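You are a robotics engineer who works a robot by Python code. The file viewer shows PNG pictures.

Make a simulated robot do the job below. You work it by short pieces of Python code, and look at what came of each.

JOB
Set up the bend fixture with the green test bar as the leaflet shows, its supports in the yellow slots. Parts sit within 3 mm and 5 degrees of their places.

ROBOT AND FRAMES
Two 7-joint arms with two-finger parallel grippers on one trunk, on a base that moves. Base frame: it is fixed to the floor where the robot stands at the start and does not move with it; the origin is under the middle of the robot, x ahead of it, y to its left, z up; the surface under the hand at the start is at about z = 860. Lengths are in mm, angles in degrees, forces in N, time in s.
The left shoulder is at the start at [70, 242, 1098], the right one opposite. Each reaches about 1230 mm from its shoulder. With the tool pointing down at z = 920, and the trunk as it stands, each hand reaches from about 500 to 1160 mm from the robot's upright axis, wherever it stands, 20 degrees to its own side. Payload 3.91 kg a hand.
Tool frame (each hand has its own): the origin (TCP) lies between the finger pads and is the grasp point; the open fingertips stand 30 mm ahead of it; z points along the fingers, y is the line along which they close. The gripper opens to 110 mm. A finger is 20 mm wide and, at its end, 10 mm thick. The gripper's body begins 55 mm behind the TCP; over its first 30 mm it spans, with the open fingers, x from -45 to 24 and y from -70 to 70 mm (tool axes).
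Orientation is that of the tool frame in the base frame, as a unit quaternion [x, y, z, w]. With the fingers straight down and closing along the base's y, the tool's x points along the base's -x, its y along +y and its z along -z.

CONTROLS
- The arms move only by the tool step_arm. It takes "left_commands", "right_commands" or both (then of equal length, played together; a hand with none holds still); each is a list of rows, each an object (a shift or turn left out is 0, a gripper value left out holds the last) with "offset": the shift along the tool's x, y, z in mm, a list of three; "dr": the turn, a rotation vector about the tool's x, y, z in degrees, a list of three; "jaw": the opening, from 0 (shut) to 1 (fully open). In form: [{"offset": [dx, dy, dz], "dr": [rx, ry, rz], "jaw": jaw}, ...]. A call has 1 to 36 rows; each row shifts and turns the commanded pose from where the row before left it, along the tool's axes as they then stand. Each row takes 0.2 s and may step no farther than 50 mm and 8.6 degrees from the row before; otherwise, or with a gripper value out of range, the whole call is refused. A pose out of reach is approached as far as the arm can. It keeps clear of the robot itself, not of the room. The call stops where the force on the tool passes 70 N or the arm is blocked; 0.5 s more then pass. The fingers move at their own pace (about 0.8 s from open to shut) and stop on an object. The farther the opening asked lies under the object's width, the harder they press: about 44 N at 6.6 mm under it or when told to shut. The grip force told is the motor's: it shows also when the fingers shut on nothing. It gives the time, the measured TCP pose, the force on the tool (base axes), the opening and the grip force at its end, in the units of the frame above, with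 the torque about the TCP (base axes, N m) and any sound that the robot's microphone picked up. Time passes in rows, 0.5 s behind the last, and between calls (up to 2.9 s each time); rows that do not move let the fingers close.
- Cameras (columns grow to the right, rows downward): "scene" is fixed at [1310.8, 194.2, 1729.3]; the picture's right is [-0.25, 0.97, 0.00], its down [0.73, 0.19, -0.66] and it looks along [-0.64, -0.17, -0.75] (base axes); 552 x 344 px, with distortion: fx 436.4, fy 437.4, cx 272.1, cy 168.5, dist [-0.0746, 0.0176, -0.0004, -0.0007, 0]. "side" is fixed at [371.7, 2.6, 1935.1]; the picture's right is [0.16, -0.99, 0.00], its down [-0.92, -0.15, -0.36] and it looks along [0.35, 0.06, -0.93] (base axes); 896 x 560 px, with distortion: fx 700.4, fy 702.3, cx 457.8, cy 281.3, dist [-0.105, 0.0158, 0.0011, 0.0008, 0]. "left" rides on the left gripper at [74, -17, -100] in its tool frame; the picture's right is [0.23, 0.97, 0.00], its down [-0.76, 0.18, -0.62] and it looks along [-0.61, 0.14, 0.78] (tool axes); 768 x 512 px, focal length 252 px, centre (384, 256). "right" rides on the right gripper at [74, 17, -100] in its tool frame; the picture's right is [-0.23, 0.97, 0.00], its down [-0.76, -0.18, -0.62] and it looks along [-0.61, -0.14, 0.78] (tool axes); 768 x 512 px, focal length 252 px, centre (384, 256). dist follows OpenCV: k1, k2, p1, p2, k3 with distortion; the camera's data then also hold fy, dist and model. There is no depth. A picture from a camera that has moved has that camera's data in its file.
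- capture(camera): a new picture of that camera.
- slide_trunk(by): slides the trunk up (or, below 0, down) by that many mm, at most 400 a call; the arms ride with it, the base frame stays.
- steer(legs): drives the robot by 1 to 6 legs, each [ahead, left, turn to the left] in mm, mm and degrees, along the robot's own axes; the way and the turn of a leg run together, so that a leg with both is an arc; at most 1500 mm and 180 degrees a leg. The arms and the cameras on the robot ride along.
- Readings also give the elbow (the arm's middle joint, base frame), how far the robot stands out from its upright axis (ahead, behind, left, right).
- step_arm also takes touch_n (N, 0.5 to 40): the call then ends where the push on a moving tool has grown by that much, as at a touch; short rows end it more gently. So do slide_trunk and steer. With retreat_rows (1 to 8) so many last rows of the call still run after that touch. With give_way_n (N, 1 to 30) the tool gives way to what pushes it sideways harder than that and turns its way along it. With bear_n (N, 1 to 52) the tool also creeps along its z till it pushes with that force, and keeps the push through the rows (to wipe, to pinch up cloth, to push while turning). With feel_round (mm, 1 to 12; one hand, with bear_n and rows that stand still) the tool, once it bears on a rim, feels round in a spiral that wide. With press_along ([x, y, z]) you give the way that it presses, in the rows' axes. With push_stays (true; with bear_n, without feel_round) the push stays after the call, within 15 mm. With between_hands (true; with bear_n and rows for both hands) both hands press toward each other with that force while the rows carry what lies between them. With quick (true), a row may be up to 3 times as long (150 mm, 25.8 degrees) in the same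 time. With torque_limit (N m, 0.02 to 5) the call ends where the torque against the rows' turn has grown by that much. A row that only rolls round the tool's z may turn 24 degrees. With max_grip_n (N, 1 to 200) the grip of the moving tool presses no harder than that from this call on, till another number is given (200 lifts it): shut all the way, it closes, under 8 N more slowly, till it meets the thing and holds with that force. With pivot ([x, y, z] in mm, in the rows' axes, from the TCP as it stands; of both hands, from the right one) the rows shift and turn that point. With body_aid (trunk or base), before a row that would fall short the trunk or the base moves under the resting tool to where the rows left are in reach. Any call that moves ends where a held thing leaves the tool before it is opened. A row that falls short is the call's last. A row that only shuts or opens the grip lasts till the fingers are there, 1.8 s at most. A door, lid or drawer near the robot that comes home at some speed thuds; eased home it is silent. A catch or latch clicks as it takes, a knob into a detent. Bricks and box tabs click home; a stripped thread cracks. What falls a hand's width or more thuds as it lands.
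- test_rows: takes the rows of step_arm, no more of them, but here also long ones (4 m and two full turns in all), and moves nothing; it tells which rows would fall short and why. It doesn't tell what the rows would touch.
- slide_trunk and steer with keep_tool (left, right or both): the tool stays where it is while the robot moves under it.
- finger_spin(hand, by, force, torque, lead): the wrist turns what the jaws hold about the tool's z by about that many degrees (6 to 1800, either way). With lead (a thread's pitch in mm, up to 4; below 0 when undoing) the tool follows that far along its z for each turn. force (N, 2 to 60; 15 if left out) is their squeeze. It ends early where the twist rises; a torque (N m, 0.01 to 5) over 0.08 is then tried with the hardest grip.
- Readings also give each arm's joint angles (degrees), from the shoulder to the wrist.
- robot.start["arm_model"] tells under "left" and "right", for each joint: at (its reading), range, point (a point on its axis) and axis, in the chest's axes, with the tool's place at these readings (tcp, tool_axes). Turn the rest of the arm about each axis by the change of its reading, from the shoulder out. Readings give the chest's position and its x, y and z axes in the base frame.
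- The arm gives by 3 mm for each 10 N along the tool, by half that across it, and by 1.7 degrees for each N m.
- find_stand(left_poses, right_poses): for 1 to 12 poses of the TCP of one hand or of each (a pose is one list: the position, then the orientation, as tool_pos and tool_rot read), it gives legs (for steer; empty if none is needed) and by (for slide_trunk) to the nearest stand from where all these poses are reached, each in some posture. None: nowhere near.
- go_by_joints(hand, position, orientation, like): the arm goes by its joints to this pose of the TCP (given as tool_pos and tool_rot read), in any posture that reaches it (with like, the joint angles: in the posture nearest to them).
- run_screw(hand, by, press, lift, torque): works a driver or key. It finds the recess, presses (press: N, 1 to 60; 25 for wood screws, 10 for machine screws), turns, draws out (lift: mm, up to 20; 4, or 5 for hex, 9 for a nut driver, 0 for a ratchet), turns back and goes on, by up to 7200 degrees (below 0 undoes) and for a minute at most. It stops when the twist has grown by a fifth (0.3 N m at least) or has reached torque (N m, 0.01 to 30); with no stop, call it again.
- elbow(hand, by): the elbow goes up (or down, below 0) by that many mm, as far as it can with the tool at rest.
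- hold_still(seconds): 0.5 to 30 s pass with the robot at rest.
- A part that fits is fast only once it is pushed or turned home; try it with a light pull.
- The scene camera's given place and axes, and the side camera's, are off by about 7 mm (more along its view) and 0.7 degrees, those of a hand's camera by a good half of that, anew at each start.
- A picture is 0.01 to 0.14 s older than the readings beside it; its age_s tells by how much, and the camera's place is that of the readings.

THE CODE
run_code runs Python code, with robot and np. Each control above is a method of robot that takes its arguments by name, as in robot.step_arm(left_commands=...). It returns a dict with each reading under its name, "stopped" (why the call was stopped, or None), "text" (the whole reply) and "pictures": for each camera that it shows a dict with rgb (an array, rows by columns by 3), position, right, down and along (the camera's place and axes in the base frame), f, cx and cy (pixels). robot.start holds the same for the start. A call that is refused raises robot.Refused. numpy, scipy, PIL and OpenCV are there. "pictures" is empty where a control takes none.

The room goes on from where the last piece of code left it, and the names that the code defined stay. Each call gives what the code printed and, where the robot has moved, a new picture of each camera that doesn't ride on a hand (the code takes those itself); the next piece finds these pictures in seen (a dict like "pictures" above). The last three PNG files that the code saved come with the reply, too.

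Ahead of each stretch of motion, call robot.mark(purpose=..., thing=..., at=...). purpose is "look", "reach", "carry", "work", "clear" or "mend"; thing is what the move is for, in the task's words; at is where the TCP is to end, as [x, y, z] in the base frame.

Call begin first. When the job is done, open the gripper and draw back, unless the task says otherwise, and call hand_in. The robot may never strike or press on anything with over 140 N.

Request:
begin()

```text
The code runs in /workdir/runs/start0.
time: 0.0
left_tool_pos: [594.8, 239.0, 1156.9]
left_tool_rot: [-0.001, 1.0, -0.001, 0.0]
left_ft_force: [0.2, -0.3, -0.2]
left_wrist_torque: [-0.01, 0.01, 0.03]
left_opening: 109.8
left_grasp_force: 0.1
left_joint angles: [92.0, 53.1, -60.6, 121.6, -71.9, 115.2, -107.1]
left_elbow: [420.0, 655.3, 1129.6]
right_tool_pos: [661.3, -314.7, 1174.3]
right_tool_rot: [-0.001, 1.0, -0.001, -0.001]
right_ft_force: [0.0, 0.1, -0.7]
right_wrist_torque: [0.0, 0.01, 0.0]
right_opening: 110.4
right_grasp_force: 0.0
right_joint angles: [96.0, 57.2, -65.9, 112.0, -75.4, 115.3, -121.3]
right_elbow: [388.5, -679.7, 1147.9]
trunk travel left (down, up): [-543.0, 397.0]
robot x, y, heading: [0.3, 0.3, 0.2]
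stands out: [725.0, 270.0, 747.0, 773.0]
chest position: [10.4, -0.2, 1097.6]
chest axes: [[1.0, 0.0, -0.0086], [0.0, 1.0, 0.0004], [0.0086, -0.0004, 1.0]]
at 0 s; pictures: scene, side
```

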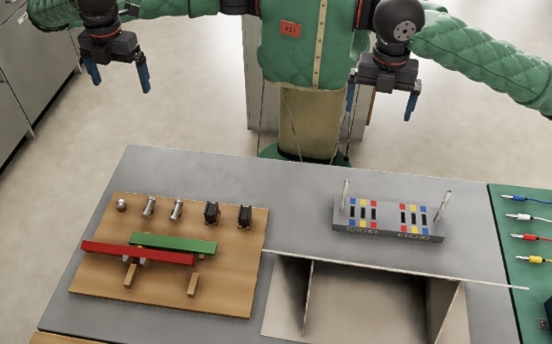

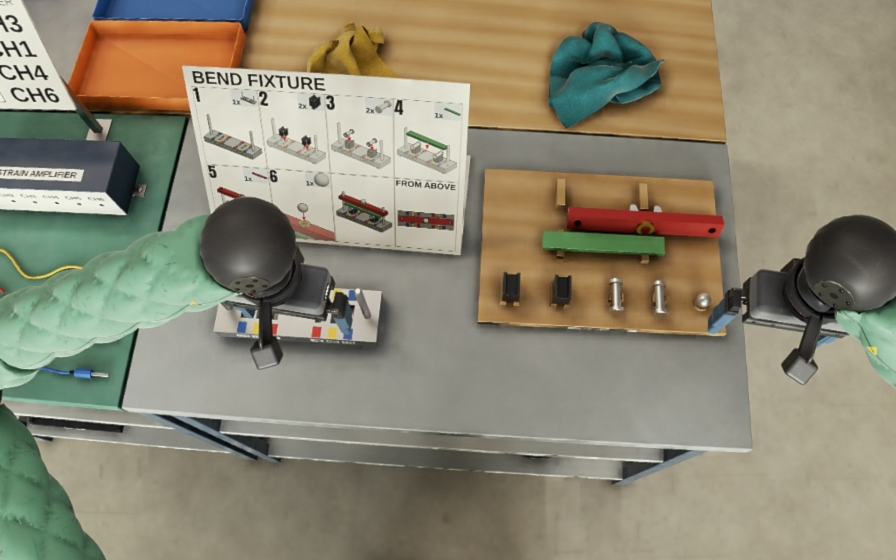

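```python
from PIL import Image
import cv2
print(robot.start.keys())
P=robot.start['pictures']
for k,v in P.items(): print(k,{a:b for a,b in v.items() if a!='rgb'})
def crop(p,box,s,name):
    im=Image.fromarray(p['rgb'] if isinstance(p,dict) else p).crop(box)
    im=im.resize((int(im.width*s),int(im.height*s)),Image.LANCZOS); im.save(name)
crop(P['side'],(175,55,485,265),5,'a.png')
l=robot.capture(camera='left'); r=robot.capture(camera='right')
print(l['text'])
L0=l['pictures']['left']; R0=r['pictures']['right']
crop(L0,(0,0,768,512),2,'l.png'); crop(R0,(0,0,768,512),2,'r.png')
print(robot.start['arm_model'])
```

```text
dict_keys(['stopped', 'text', 'time', 'left_tool_pos', 'left_tool_rot', 'left_ft_force', 'left_wrist_torque', 'left_opening', 'left_grasp_force', 'left_joint angles', 'left_elbow', 'right_tool_pos', 'right_tool_rot', 'right_ft_force', 'right_wrist_torque', 'right_opening', 'right_grasp_force', 'right_joint angles', 'right_elbow', 'trunk travel left (down, up)', 'robot x, y, heading', 'stands out', 'chest position', 'chest axes', 'pictures', 'arm_model'])
scene {'position': array([1310.8,  194.2, 1729.3]), 'right': array([-0.2512,  0.9679,  0.    ]), 'down': array([ 0.7257,  0.1883, -0.6617]), 'along': array([-0.6405, -0.1662, -0.7497]), 'f': 436.4, 'cx': 272.1, 'cy': 168.5, 'fy': 437.4, 'dist': array([-0.0746,  0.0176, -0.0004, -0.0007,  0.    ]), 'model': 'radial', 'age_s': 0.1}
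right {'position': array([ 587.4, -297.1, 1273.5]), 'right': array([ 2.274e-01,  9.738e-01, -5.000e-04]), 'down': array([ 0.7622, -0.1777,  0.6225]), 'along': array([ 0.6061, -0.1419, -0.7826]), 'f': 252.2, 'cx': 384.0, 'cy': 256.0, 'age_s': 0.122}
left {'position': array([ 521.8,  219.9, 1257.8]), 'right': array([-0.2285,  0.9736,  0.0017]), 'down': array([0.7617, 0.1778, 0.6231]), 'along': array([ 0.6063,  0.1437, -0.7822]), 'f': 252.2, 'cx': 384.0, 'cy': 256.0, 'age_s': 0.11}
side {'position': array([ 371.7,    2.6, 1935.1]), 'right': array([ 0.1573, -0.9876,  0.    ]), 'down': array([-0.9218, -0.1468, -0.3587]), 'along': array([ 0.3543,  0.0564, -0.9334]), 'f': 700.4, 'cx': 457.8, 'cy': 281.3, 'fy': 702.3, 'dist': array([-0.105 ,  0.0158,  0.0011,  0.0008,  0.    ]), 'model': 'radial', 'age_s': 0.118}
taken
{'left': {'at': [92.04, 53.06, -60.63, 121.57, -71.9, 115.19, -107.12], 'range': [[-66.0, 170.0], [-23.0, 147.0], [-147.0, 147.0], [2.0, 144.0], [-164.0, 164.0], [-115.0, 115.0], [-172.0, 172.0]], 'point': [[60.5, 156.3, 1.2], [60.5, 242.9, 1.2], [157.9, 372.6, 5.4], [410.2, 655.7, 34.7], [483.9, 532.7, 114.4], [572.1, 239.3, 260.4], [573.0, 239.2, 205.4]], 'axis': [[0.0, -1.0, 0.0004], [-0.0443, 0.0004, 0.999], [-0.6004, -0.7993, -0.0263], [0.4302, -0.2951, -0.8532], [-0.26, 0.8645, -0.4301], [0.9554, 0.2951, 0.0155], [-0.0162, 0.0002, 0.9999]], 'slides': [False, False, False, False, False, False, False], 'tcp': [575.2, 239.2, 70.4], 'tool_axes': [[-0.9999, -0.0008, -0.0162], [-0.0008, 1.0, -0.0002], [0.0162, -0.0002, -0.9999]]}, 'right': {'at': [96.0, 57.21, -65.88, 112.0, -75.36, 115.26, -121.26], 'range': [[-66.0, 170.0], [-23.0, 147.0], [-147.0, 147.0], [2.0, 144.0], [-164.0, 164.0], [-115.0, 115.0], [-172.0, 172.0]], 'point': [[60.5, -155.5, 1.3], [60.5, -242.1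, 1.4], [147.8, -378.5, 11.4], [378.1, -678.3, 53.0], [480.4, -576.8, 131.2], [637.4, -314.3, 278.4], [638.3, -314.3, 223.4]], 'axis': [[0.0, -1.0, 0.0004], [0.1132, -0.0004, -0.9936], [0.5381, -0.8406, 0.0616], [-0.4446, -0.221, 0.868], [0.4623, 0.7734, 0.4337], [-0.8547, 0.519, -0.0144], [0.0163, -0.0008, -0.9999]], 'slides': [False, False, False, False, False, False, False], 'tcp': [640.5, -314.5, 88.5], 'tool_axes': [[-0.9999, 0.0, -0.0163], [0.0, 1.0, -0.0008], [0.0163, -0.0008, -0.9999]]}}
at 0 s; pictures: a.png, l.png, r.png
```

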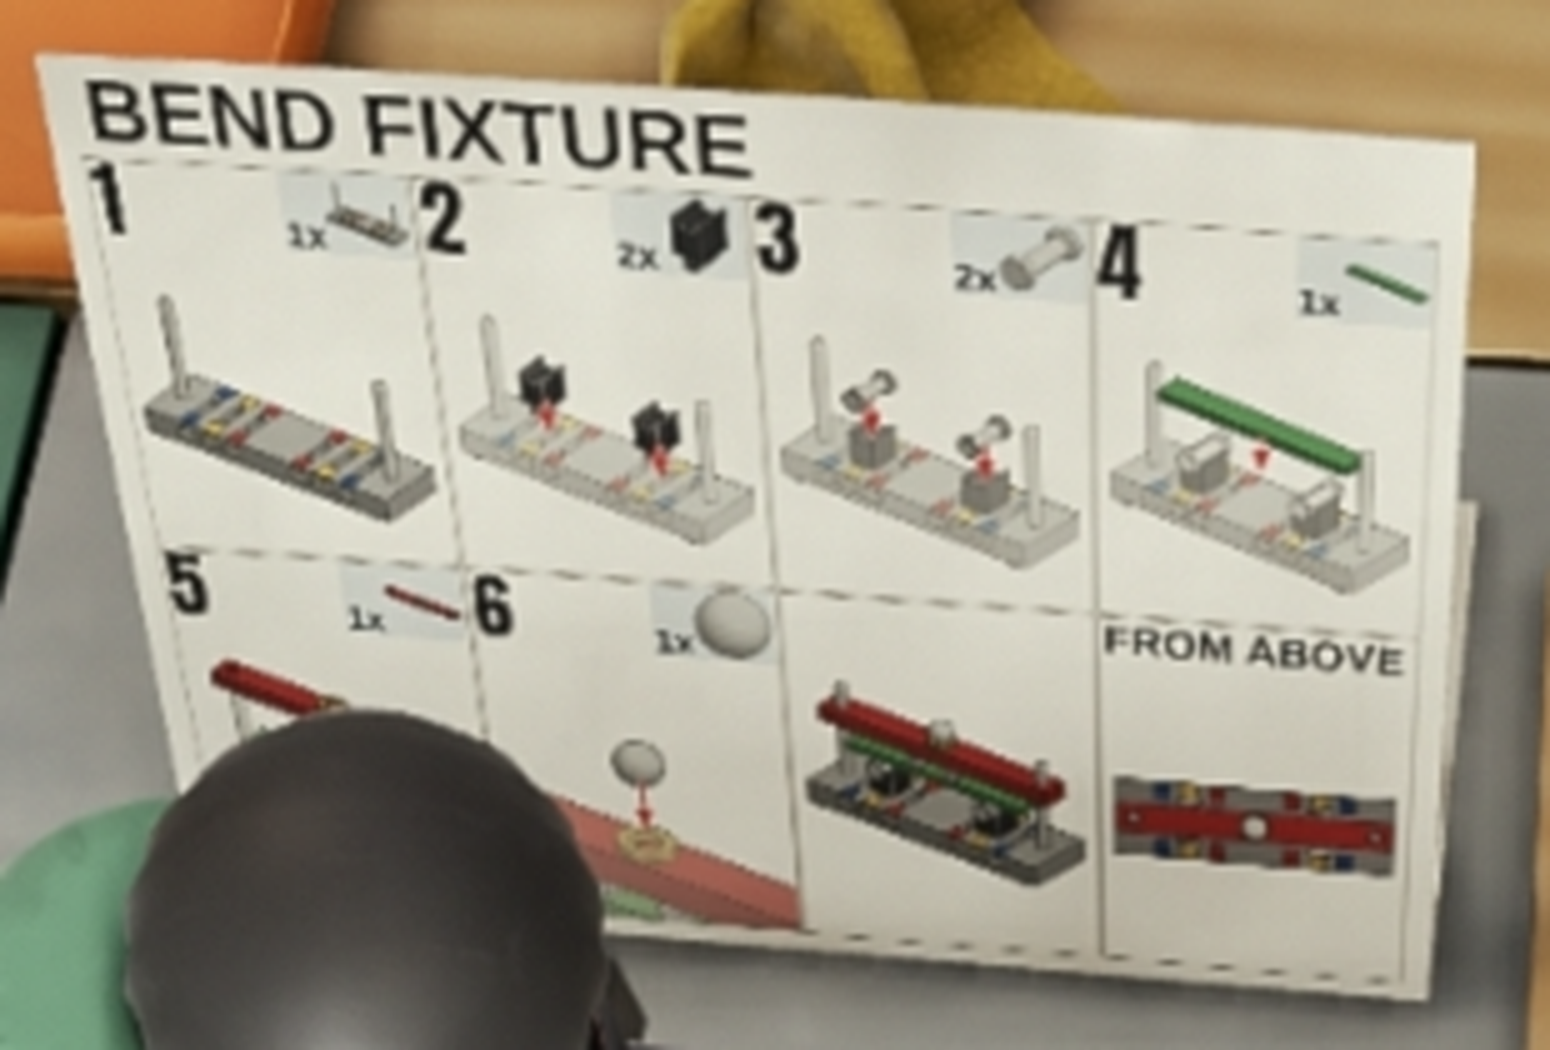

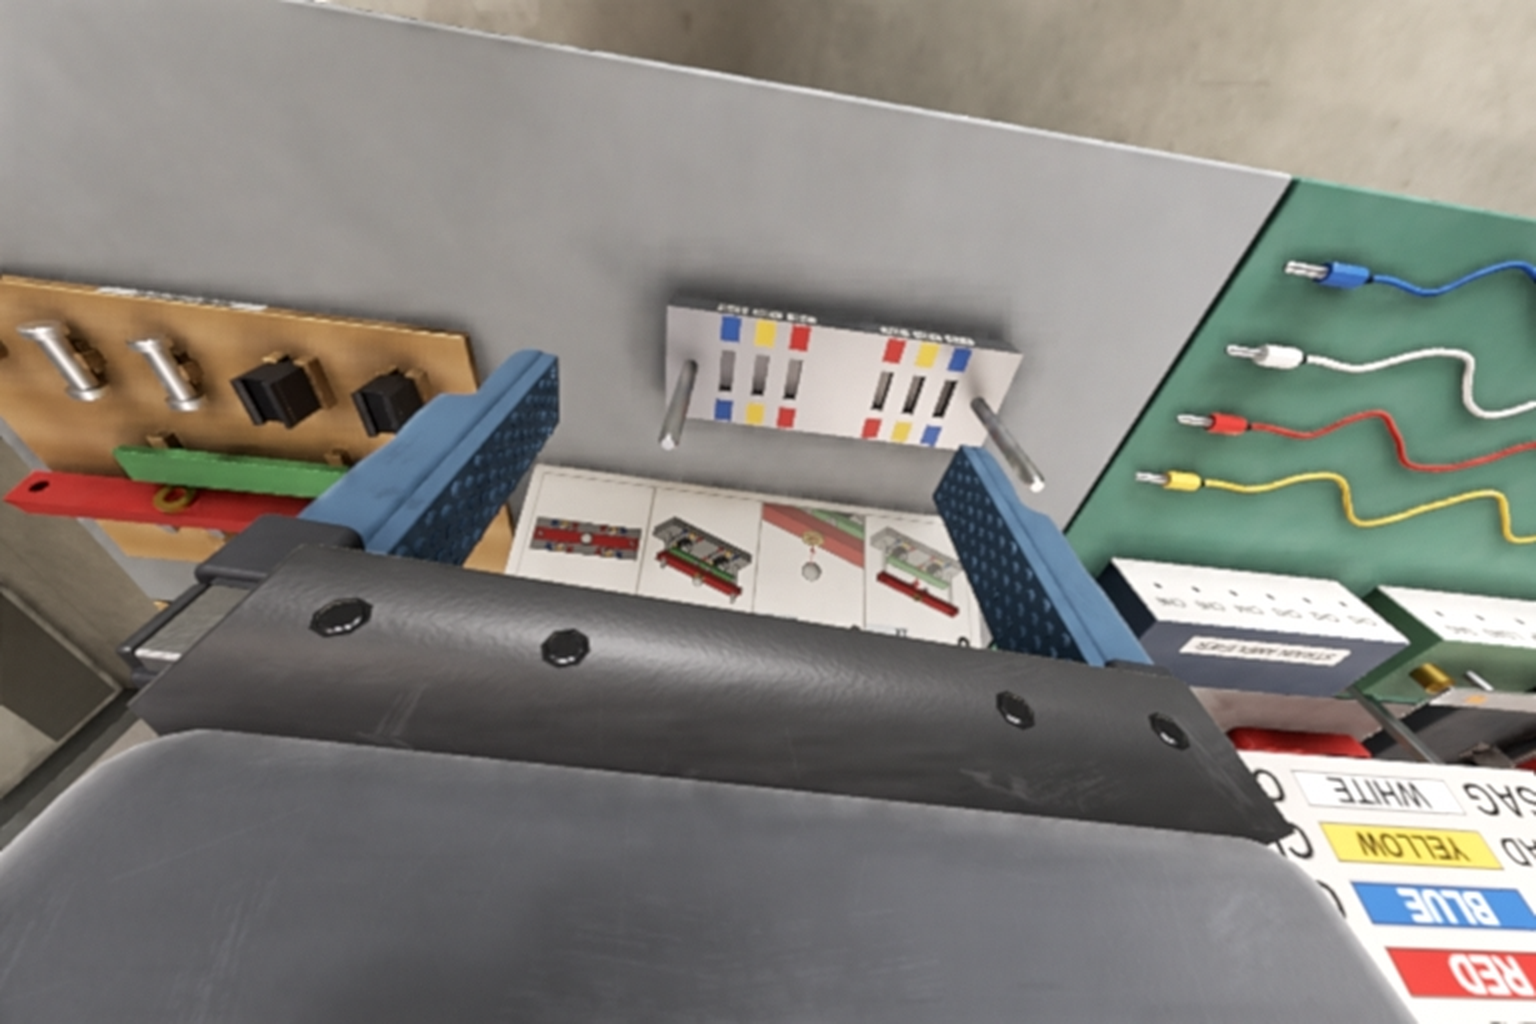

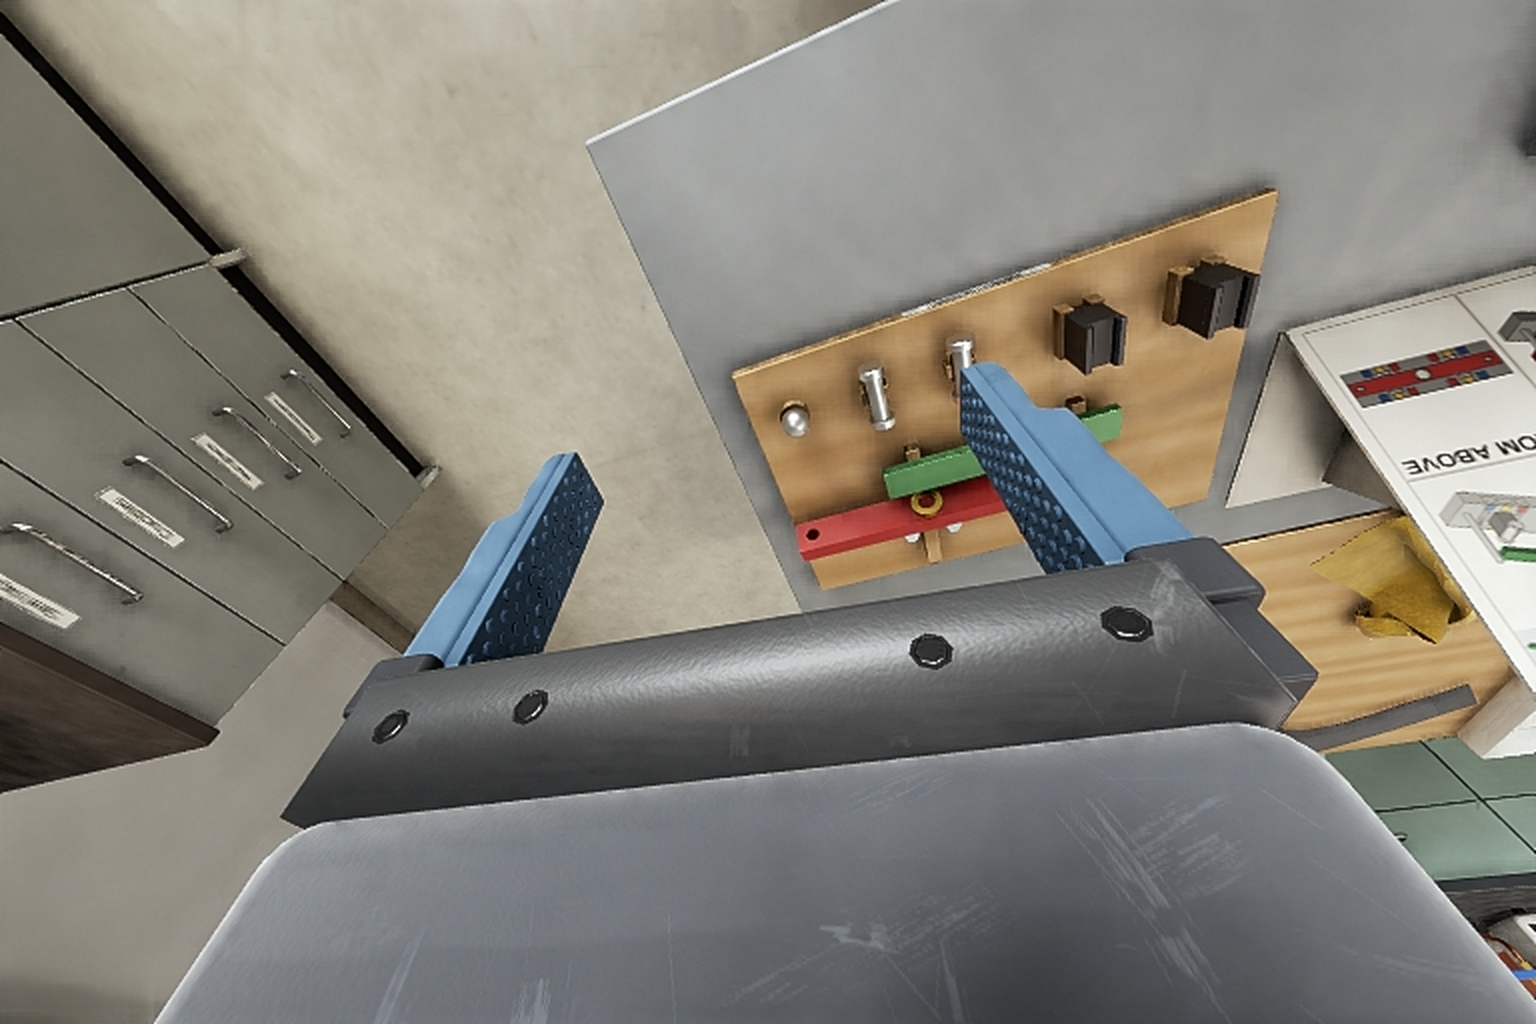

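```python
crop(P['side'],(470,155,740,345),6,'a.png')
crop(P['scene'],(60,180,280,325),7,'b.png')
crop(P['scene'],(320,170,470,255),10,'c.png')
```

```text
at 0 s; pictures: a.png, b.png, c.png
```

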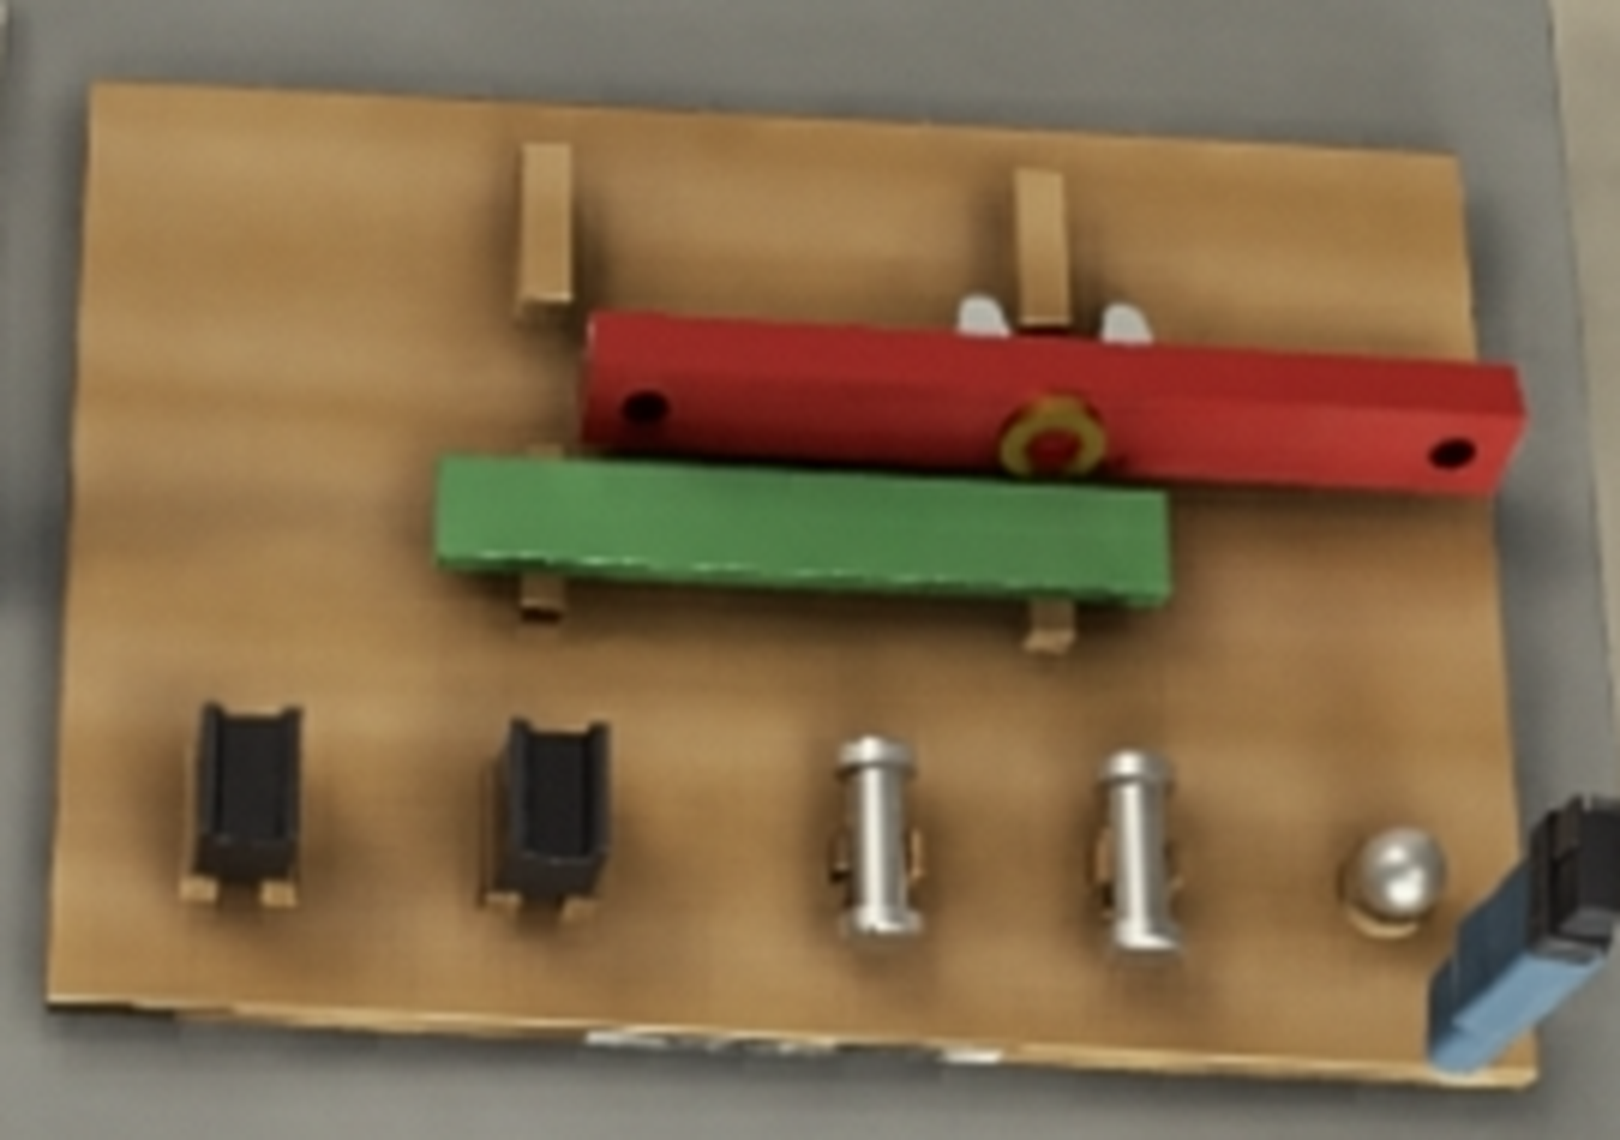

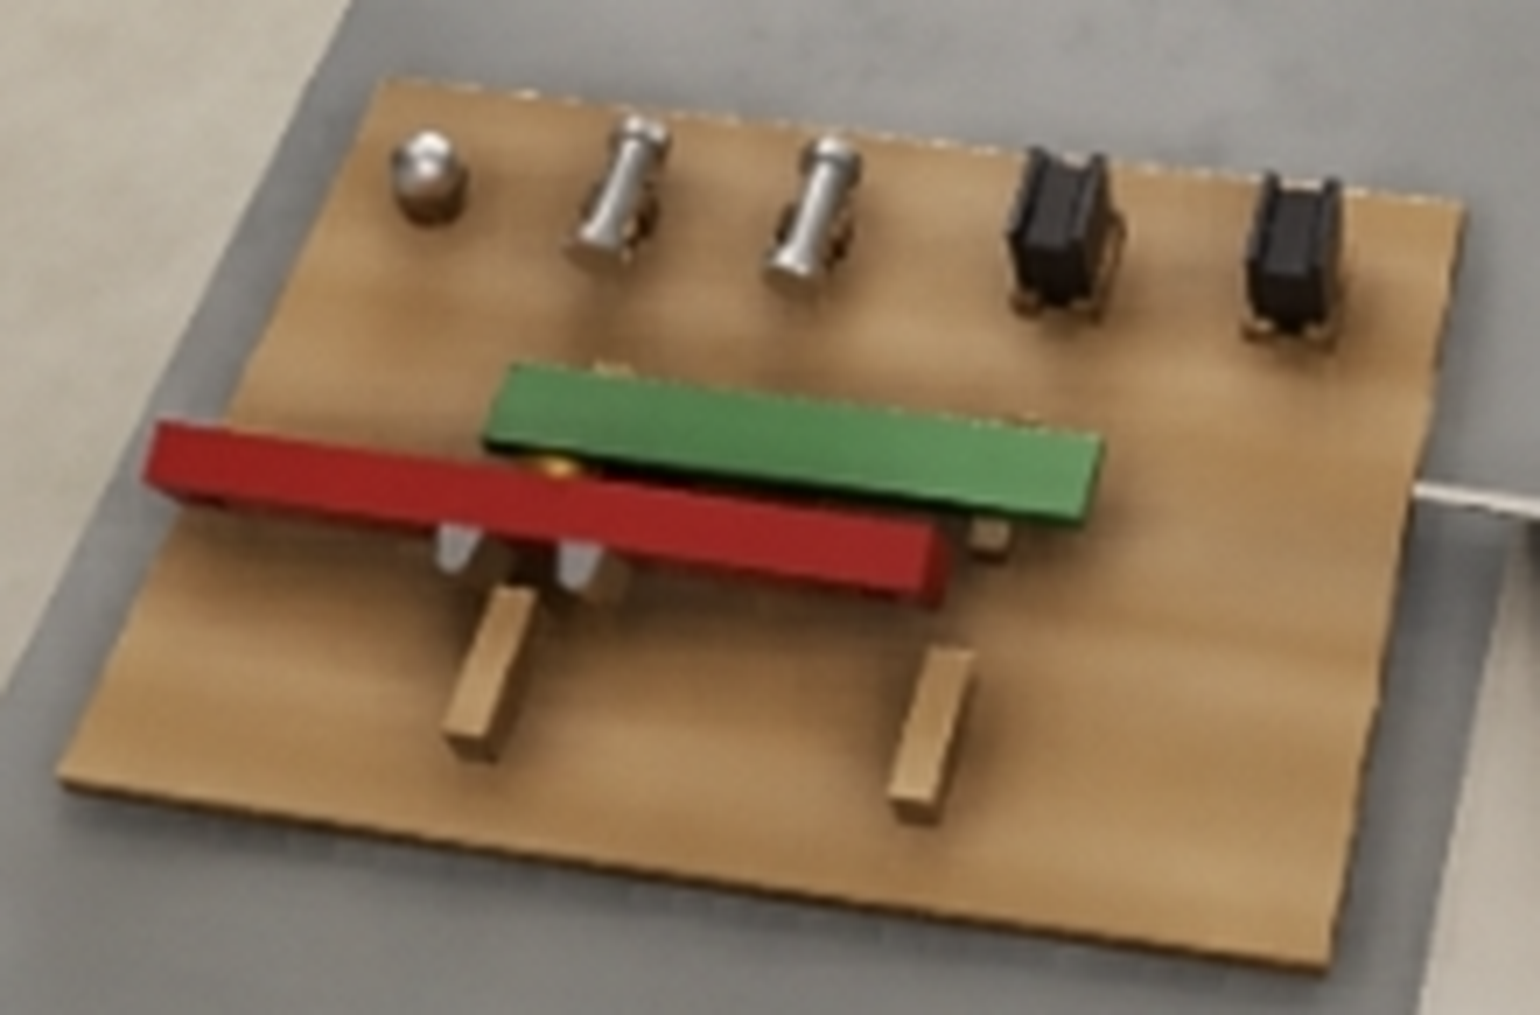

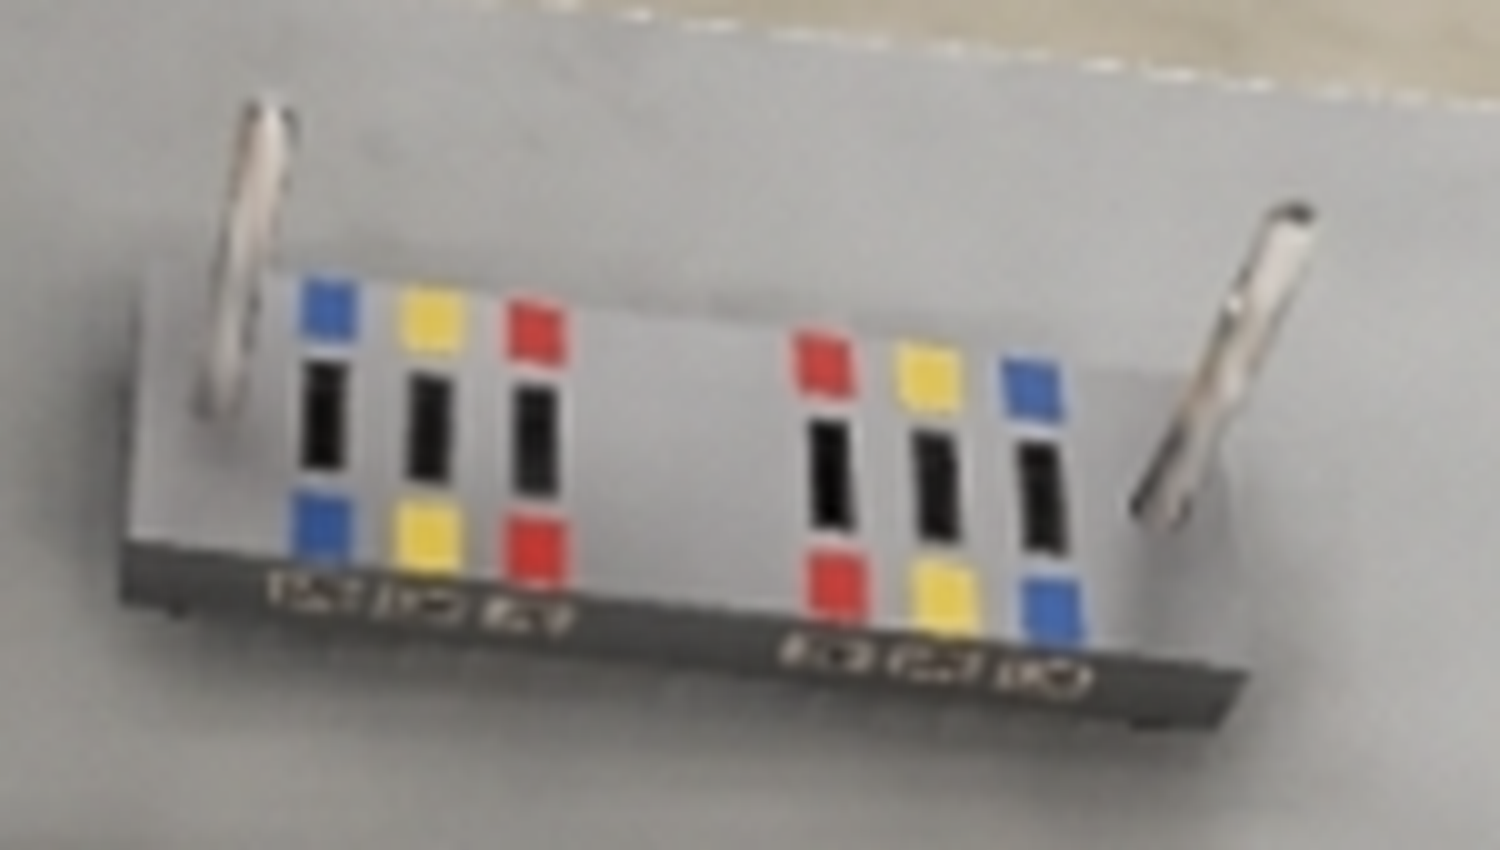

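```python
crop(L0,(320,135,535,255),7,'a.png')
crop(L0,(0,130,250,290),6,'b.png')
crop(R0,(360,85,650,305),5,'c.png')
```

```text
at 0 s; pictures: a.png, b.png, c.png
```

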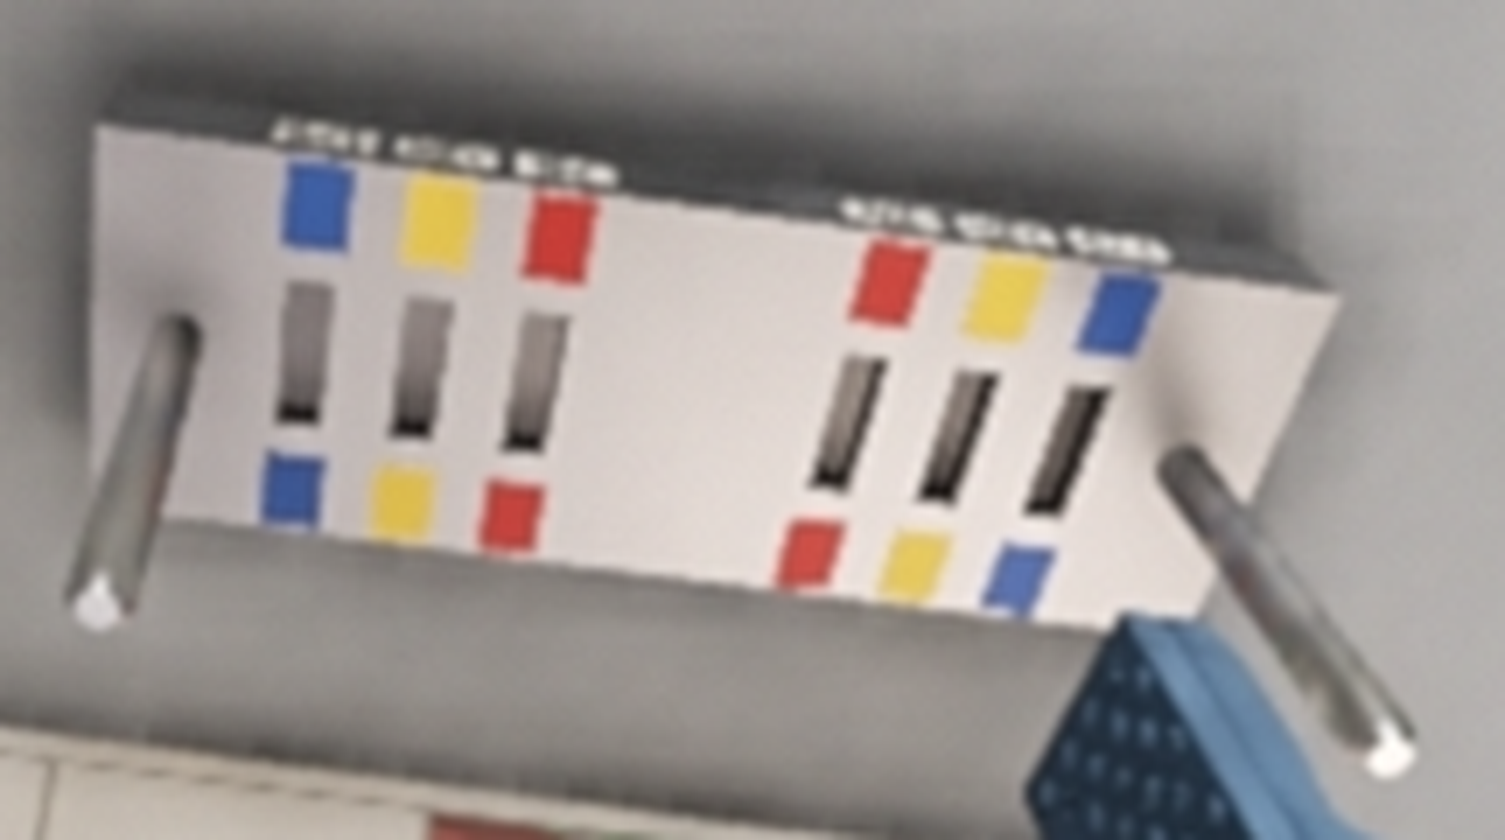

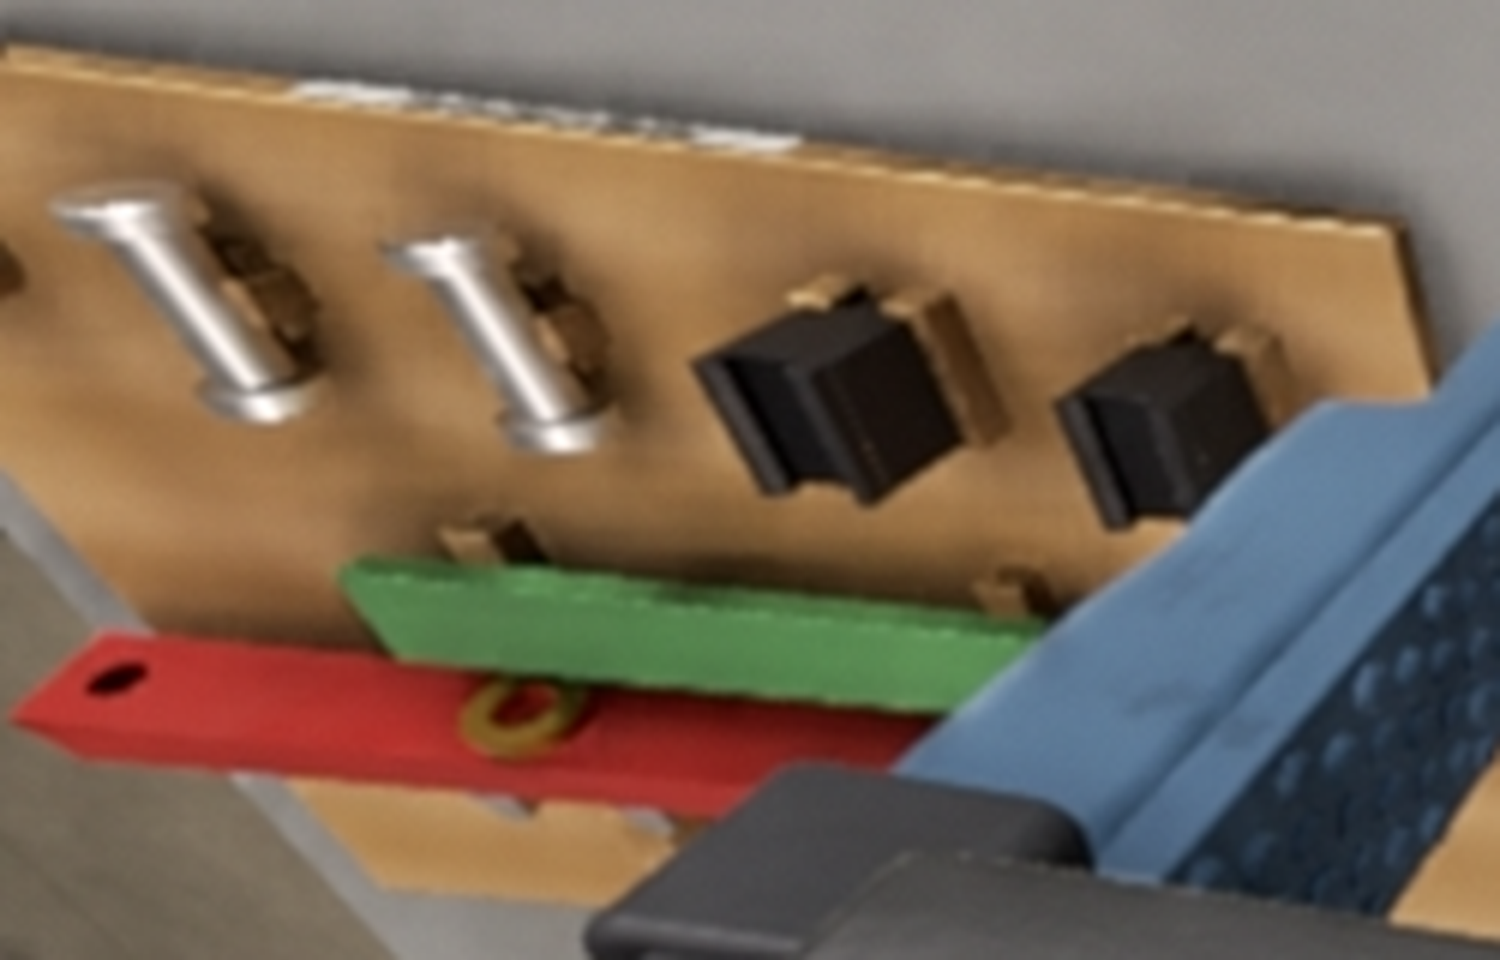

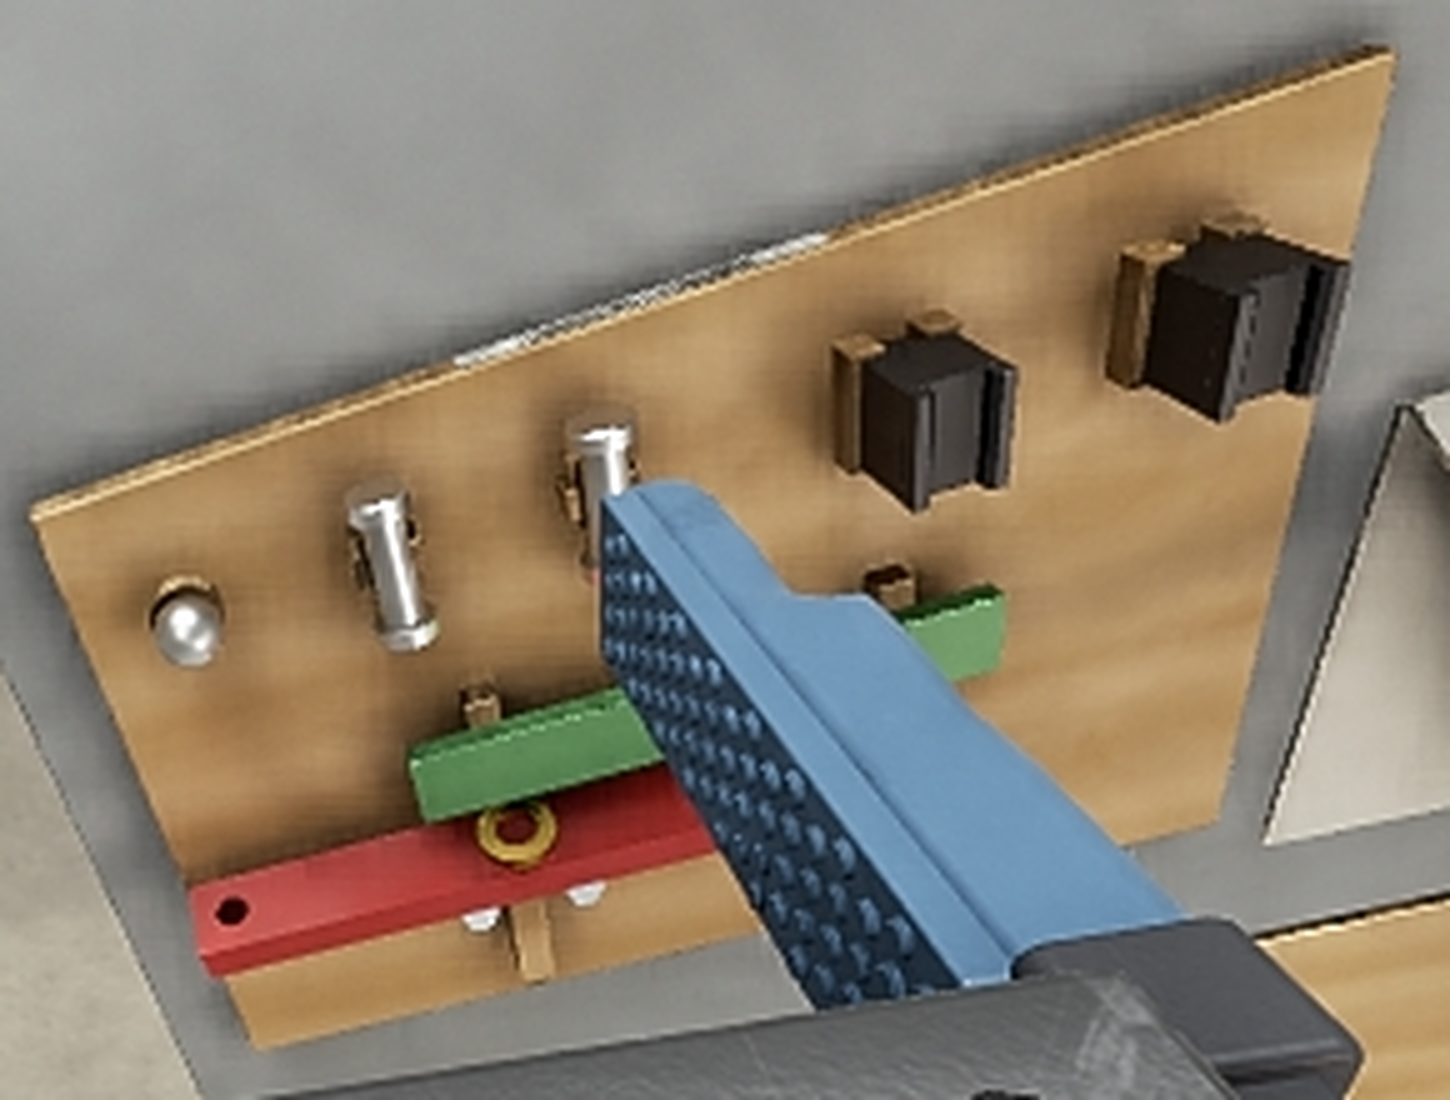

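```python
from scipy.spatial.transform import Rotation as Rot
from scipy.optimize import least_squares
np.set_printoptions(precision=2,suppress=True,linewidth=160)
def camR(p):
    M=np.array([p['right'],p['down'],p['along']],float).T
    u,_,vt=np.linalg.svd(M); return u@vt
def mk(p,d=None):
    R=camR(p); t=np.array(p['position'],float)
    if d is not None:
        t=t+R@d[:3]; R=R@Rot.from_rotvec(np.radians(d[3:6])).as_matrix()
    return dict(R=R,t=t,K=np.array([[p['f'],0,p['cx']],[0,p.get('fy',p['f']),p['cy']],[0,0,1.]]),dist=np.array(p.get('dist',np.zeros(5)),float),rgb=p['rgb'])
def proj(c,X):
    X=np.atleast_2d(X).astype(float); Y=(X-c['t'])@c['R']
    x=Y[:,0]/Y[:,2]; y=Y[:,1]/Y[:,2]; r2=x*x+y*y; k1,k2,p1,p2,k3=c['dist']
    f=1+k1*r2+k2*r2**2+k3*r2**3
    xd=x*f+2*p1*x*y+p2*(r2+2*x*x); yd=y*f+p1*(r2+2*y*y)+2*p2*x*y
    return np.c_[c['K'][0,0]*xd+c['K'][0,2],c['K'][1,1]*yd+c['K'][1,2]]
def ray(c,uv):
    q=cv2.undistortPoints(np.array([[uv]],float),c['K'],c['dist'])[0,0]
    d=c['R']@np.array([q[0],q[1],1]); return d/np.linalg.norm(d)
def onz(c,uv,z):
    d=ray(c,uv); return c['t']+d*(z-c['t'][2])/d[2]
def tri(obs):
    A=np.zeros((3,3)); b=np.zeros(3)
    for c,uv in obs:
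        d=ray(c,uv); M=np.eye(3)-np.outer(d,d); A+=M; b+=M@c['t']
    X=np.linalg.solve(A,b)
    s=least_squares(lambda X:np.concatenate([proj(c,X)[0]-uv for c,uv in obs]),X)
    return s.x,np.abs(s.fun).max()
def cv(x0,y0,s): return lambda X,Y:np.array([x0+X/s,y0+Y/s])
sd=cv(470,155,6); sc=cv(60,180,7); rr=cv(360,85,5); ll=cv(0,130,6); lb=cv(320,135,7); sb=cv(320,170,10)
OBS={
'bFL':dict(side=sd(92,83),scene=sc(1330,960),R0=rr(1218,820)),
'bFR':dict(side=sd(1458,157),scene=sc(58,772),R0=rr(257,1051),L0=ll(380,888)),
'bNL':dict(side=sd(49,997),scene=sc(1467,203),R0=rr(1394,55),L0=ll(1390,232)),
'bNR':dict(side=sd(1537,1070),scene=sc(385,78),R0=rr(33,520)),
'gFL':dict(side=sd(438,457),scene=sc(1086,512),R0=rr(1001,667)),
'gFR':dict(side=sd(1170,493),scene=sc(482,434),R0=rr(424,822),L0=ll(397,660)),
'gNL':dict(side=sd(436,553),scene=sc(1106,436),R0=rr(1004,595)),
'gNR':dict(side=sd(1170,592),scene=sc(513,363),R0=rr(412,760),L0=ll(340,573)),
'holeR':dict(side=sd(1452,453),R0=rr(232,911),L0=ll(117,680)),
'ring':dict(side=sd(1052,443),R0=rr(517,833),L0=ll(518,718)),
'ball':dict(side=sd(1400,872),scene=sc(428,168),R0=rr(187,630)),
'rTopR':dict(side=sd(1528,415),scene=sc(160,421),R0=rr(201,955),L0=ll(10,718)),
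'rBotR':dict(side=sd(1517,367),scene=sc(141,479),R0=rr(212,979),L0=ll(82,760)),
'rTopL':dict(side=sd(590,362),scene=sc(932,524)),
'rBotL':dict(side=sd(594,313),scene=sc(920,590)),
'rLowR':dict(side=sd(1495,495),R0=rr(190,887),L0=ll(105,632)),
's1NL':dict(side=sd(197,836),scene=sc(1341,179),R0=rr(1350,263)),
's1FR':dict(side=sd(302,708),scene=sc(1246,258),R0=rr(1221,421),L0=ll(1110,530)),
's1NR':dict(side=sd(299,841),scene=sc(1263,171),R0=rr(1239,294),L0=ll(1055,404)),
's2NL':dict(side=sd(508,853),scene=sc(1108,156),R0=rr(1018,366),L0=ll(805,368)),
's2NR':dict(side=sd(609,857),scene=sc(1030,147),R0=rr(915,395),L0=ll(692,360)),
's2FR':dict(side=sd(611,724),scene=sc(1006,232),R0=rr(915,512),L0=ll(762,497)),
's2FL':dict(side=sd(511,718),scene=sc(1088,242),R0=rr(1008,486),L0=ll(875,505)),
'y1n':dict(scene=sb(433,321),L0=lb(440,224)),
'y1f':dict(scene=sb(428,539),L0=lb(402,503)),
'y2n':dict(scene=sb(929,378),L0=lb(1005,298)),
'y2f':dict(scene=sb(945,598),L0=lb(915,566)),
'b1n':dict(scene=sb(329,311),L0=lb(318,207)),
'b1f':dict(scene=sb(323,527),L0=lb(293,489)),
'b2n':dict(scene=sb(1034,390),L0=lb(1118,314)),
'b2f':dict(scene=sb(1053,612),L0=lb(1019,578)),
'p1':dict(scene=sb(270,105),L0=lb(98,606),side=np.array([358.5,291])),
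'p2':dict(scene=sb(1292,212),L0=lb(1390,755)),
}
PIC=dict(side=P['side'],scene=P['scene'],L0=L0,R0=R0)
GRP=dict(side='side',scene='scene',L0='left',R0='right')
def bundle(OBS,verbose=True):
    gs=['side','scene','left','right']; names=[n for n in OBS if len(OBS[n])>1]
    C={k:mk(v) for k,v in PIC.items()}
    X0=np.array([tri([(C[k],uv) for k,uv in OBS[n].items()])[0] for n in names])
    sig=np.array([[4,4,7,.45,.45,.45]]*2+[[2,2,3.5,.25,.25,.25]]*2)
    def f(x):
        D=x[:24].reshape(4,6); X=x[24:].reshape(-1,3)
        C={k:mk(v,D[gs.index(GRP[k])]) for k,v in PIC.items()}
        r=[(D/sig).ravel()]
        for k in C:
            idx=[i for i,n in enumerate(names) if k in OBS[n]]
            if idx: r.append(((proj(C[k],X[idx])-np.array([OBS[names[i]][k] for i in idx]))/0.4).ravel())
        return np.concatenate(r)
    s=least_squares(f,np.r_[np.zeros(24),X0.ravel()],loss='soft_l1',f_scale=2)
    D=dict(zip(gs,s.x[:24].reshape(4,6))); X=dict(zip(names,s.x[24:].reshape(-1,3)))
    C={k:mk(v,D[GRP[k]]) for k,v in PIC.items()}
    if verbose:
        print(D)
        for n in names: print(n,X[n],{k:round(float(np.linalg.norm(proj(C[k],X[n])[0]-uv)),1) for k,uv in OBS[n].items()})
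    return D,X,C
D,X,C=bundle(OBS)
crop(P['side'],(205,270,395,355),8,'a.png')
crop(L0,(255,230,500,330),6,'b.png')
Image.open('b.png').rotate(180).save('b.png')
```

```text
{'side': array([ 0.95,  0.77,  1.38, -0.23, -0.36, -0.27]), 'scene': array([-0.13, -1.44, -5.36,  0.14, -0.02,  0.33]), 'left': array([-0.26, -0.18,  4.66,  0.11,  0.07, -0.11]), 'right': array([ 0.25, -0.07, -3.39, -0.02,  0.03,  0.15])}
bFL [978.33  59.19 876.81] {'side': 0.3, 'scene': 0.1, 'R0': 0.2}
bFR [1021.27 -334.05  877.56] {'side': 0.2, 'scene': 0.3, 'R0': 0.3, 'L0': 0.2}
bNL [706.01  29.06 876.05] {'side': 0.1, 'scene': 0.4, 'R0': 0.1, 'L0': 0.1}
bNR [ 748.92 -363.92  877.22] {'side': 0.1, 'scene': 0.1, 'R0': 0.1}
gFL [866.81 -52.24 899.03] {'side': 0.0, 'scene': 0.3, 'R0': 0.2}
gFR [ 888.81 -250.13  899.21] {'side': 0.4, 'scene': 0.4, 'R0': 0.2, 'L0': 0.1}
gNL [838.91 -55.48 897.9 ] {'side': 0.2, 'scene': 0.5, 'R0': 0.4}
gNR [ 860.63 -252.19  897.6 ] {'side': 0.4, 'scene': 0.2, 'R0': 0.3, 'L0': 0.2}
holeR [ 912.55 -327.22  902.28] {'side': 0.3, 'R0': 0.2, 'L0': 0.2}
ring [ 895.82 -217.01  906.33] {'side': 0.6, 'R0': 0.5, 'L0': 0.5}
ball [ 792.26 -320.27  893.13] {'side': 0.3, 'scene': 0.2, 'R0': 0.5}
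rTopR [ 919.53 -342.54  916.71] {'side': 0.4, 'scene': 0.1, 'R0': 0.2, 'L0': 0.5}
rBotR [ 937.69 -340.95  911.43] {'side': 0.3, 'scene': 0.0, 'R0': 0.3, 'L0': 0.1}
rTopL [892.36 -88.96 918.38] {'side': 0.4, 'scene': 0.6}
rBotL [910.99 -88.44 910.65] {'side': 0.1, 'scene': 0.1}
rLowR [ 909.95 -343.7   886.79] {'side': 0.3, 'R0': 0.3, 'L0': 0.0}
s1NL [740.03  -3.44 923.8 ] {'side': 0.5, 'scene': 0.2, 'R0': 0.3}
s1FR [777.83 -24.34 924.35] {'side': 0.4, 'scene': 0.3, 'R0': 0.2, 'L0': 0.3}
s1NR [742.84 -28.75 923.55] {'side': 0.3, 'scene': 0.5, 'R0': 0.4, 'L0': 0.9}
s2NL [748.16 -82.42 923.65] {'side': 0.3, 'scene': 0.5, 'R0': 0.4, 'L0': 0.4}
s2NR [ 751.51 -107.83  922.77] {'side': 0.2, 'scene': 0.4, 'R0': 0.3, 'L0': 0.4}
s2FR [ 786.62 -103.95  924.69] {'side': 0.2, 'scene': 0.4, 'R0': 0.3, 'L0': 0.1}
s2FL [784.05 -78.48 924.11] {'side': 0.2, 'scene': 0.8, 'R0': 0.2, 'L0': 0.6}
y1n [644.72 247.62 896.03] {'scene': 0.0, 'L0': 0.0}
y1f [707.77 253.67 895.36] {'scene': 0.0, 'L0': 0.0}
y2n [632.76 365.59 895.56] {'scene': 0.0, 'L0': 0.0}
y2f [695.99 371.88 895.92] {'scene': 0.0, 'L0': 0.0}
b1n [647.27 222.94 895.38] {'scene': 0.1, 'L0': 0.1}
b1f [710.12 229.32 895.12] {'scene': 0.1, 'L0': 0.1}
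b2n [630.49 390.17 895.58] {'scene': 0.2, 'L0': 0.1}
b2f [693.6  396.67 895.5 ] {'scene': 0.0, 'L0': 0.0}
p1 [ 681.36  199.35 1005.  ] {'scene': 0.1, 'L0': 0.1, 'side': 0.2}
p2 [ 658.59  418.71 1006.72] {'scene': 0.2, 'L0': 0.1}
at 0 s; pictures: a.png, b.png
```

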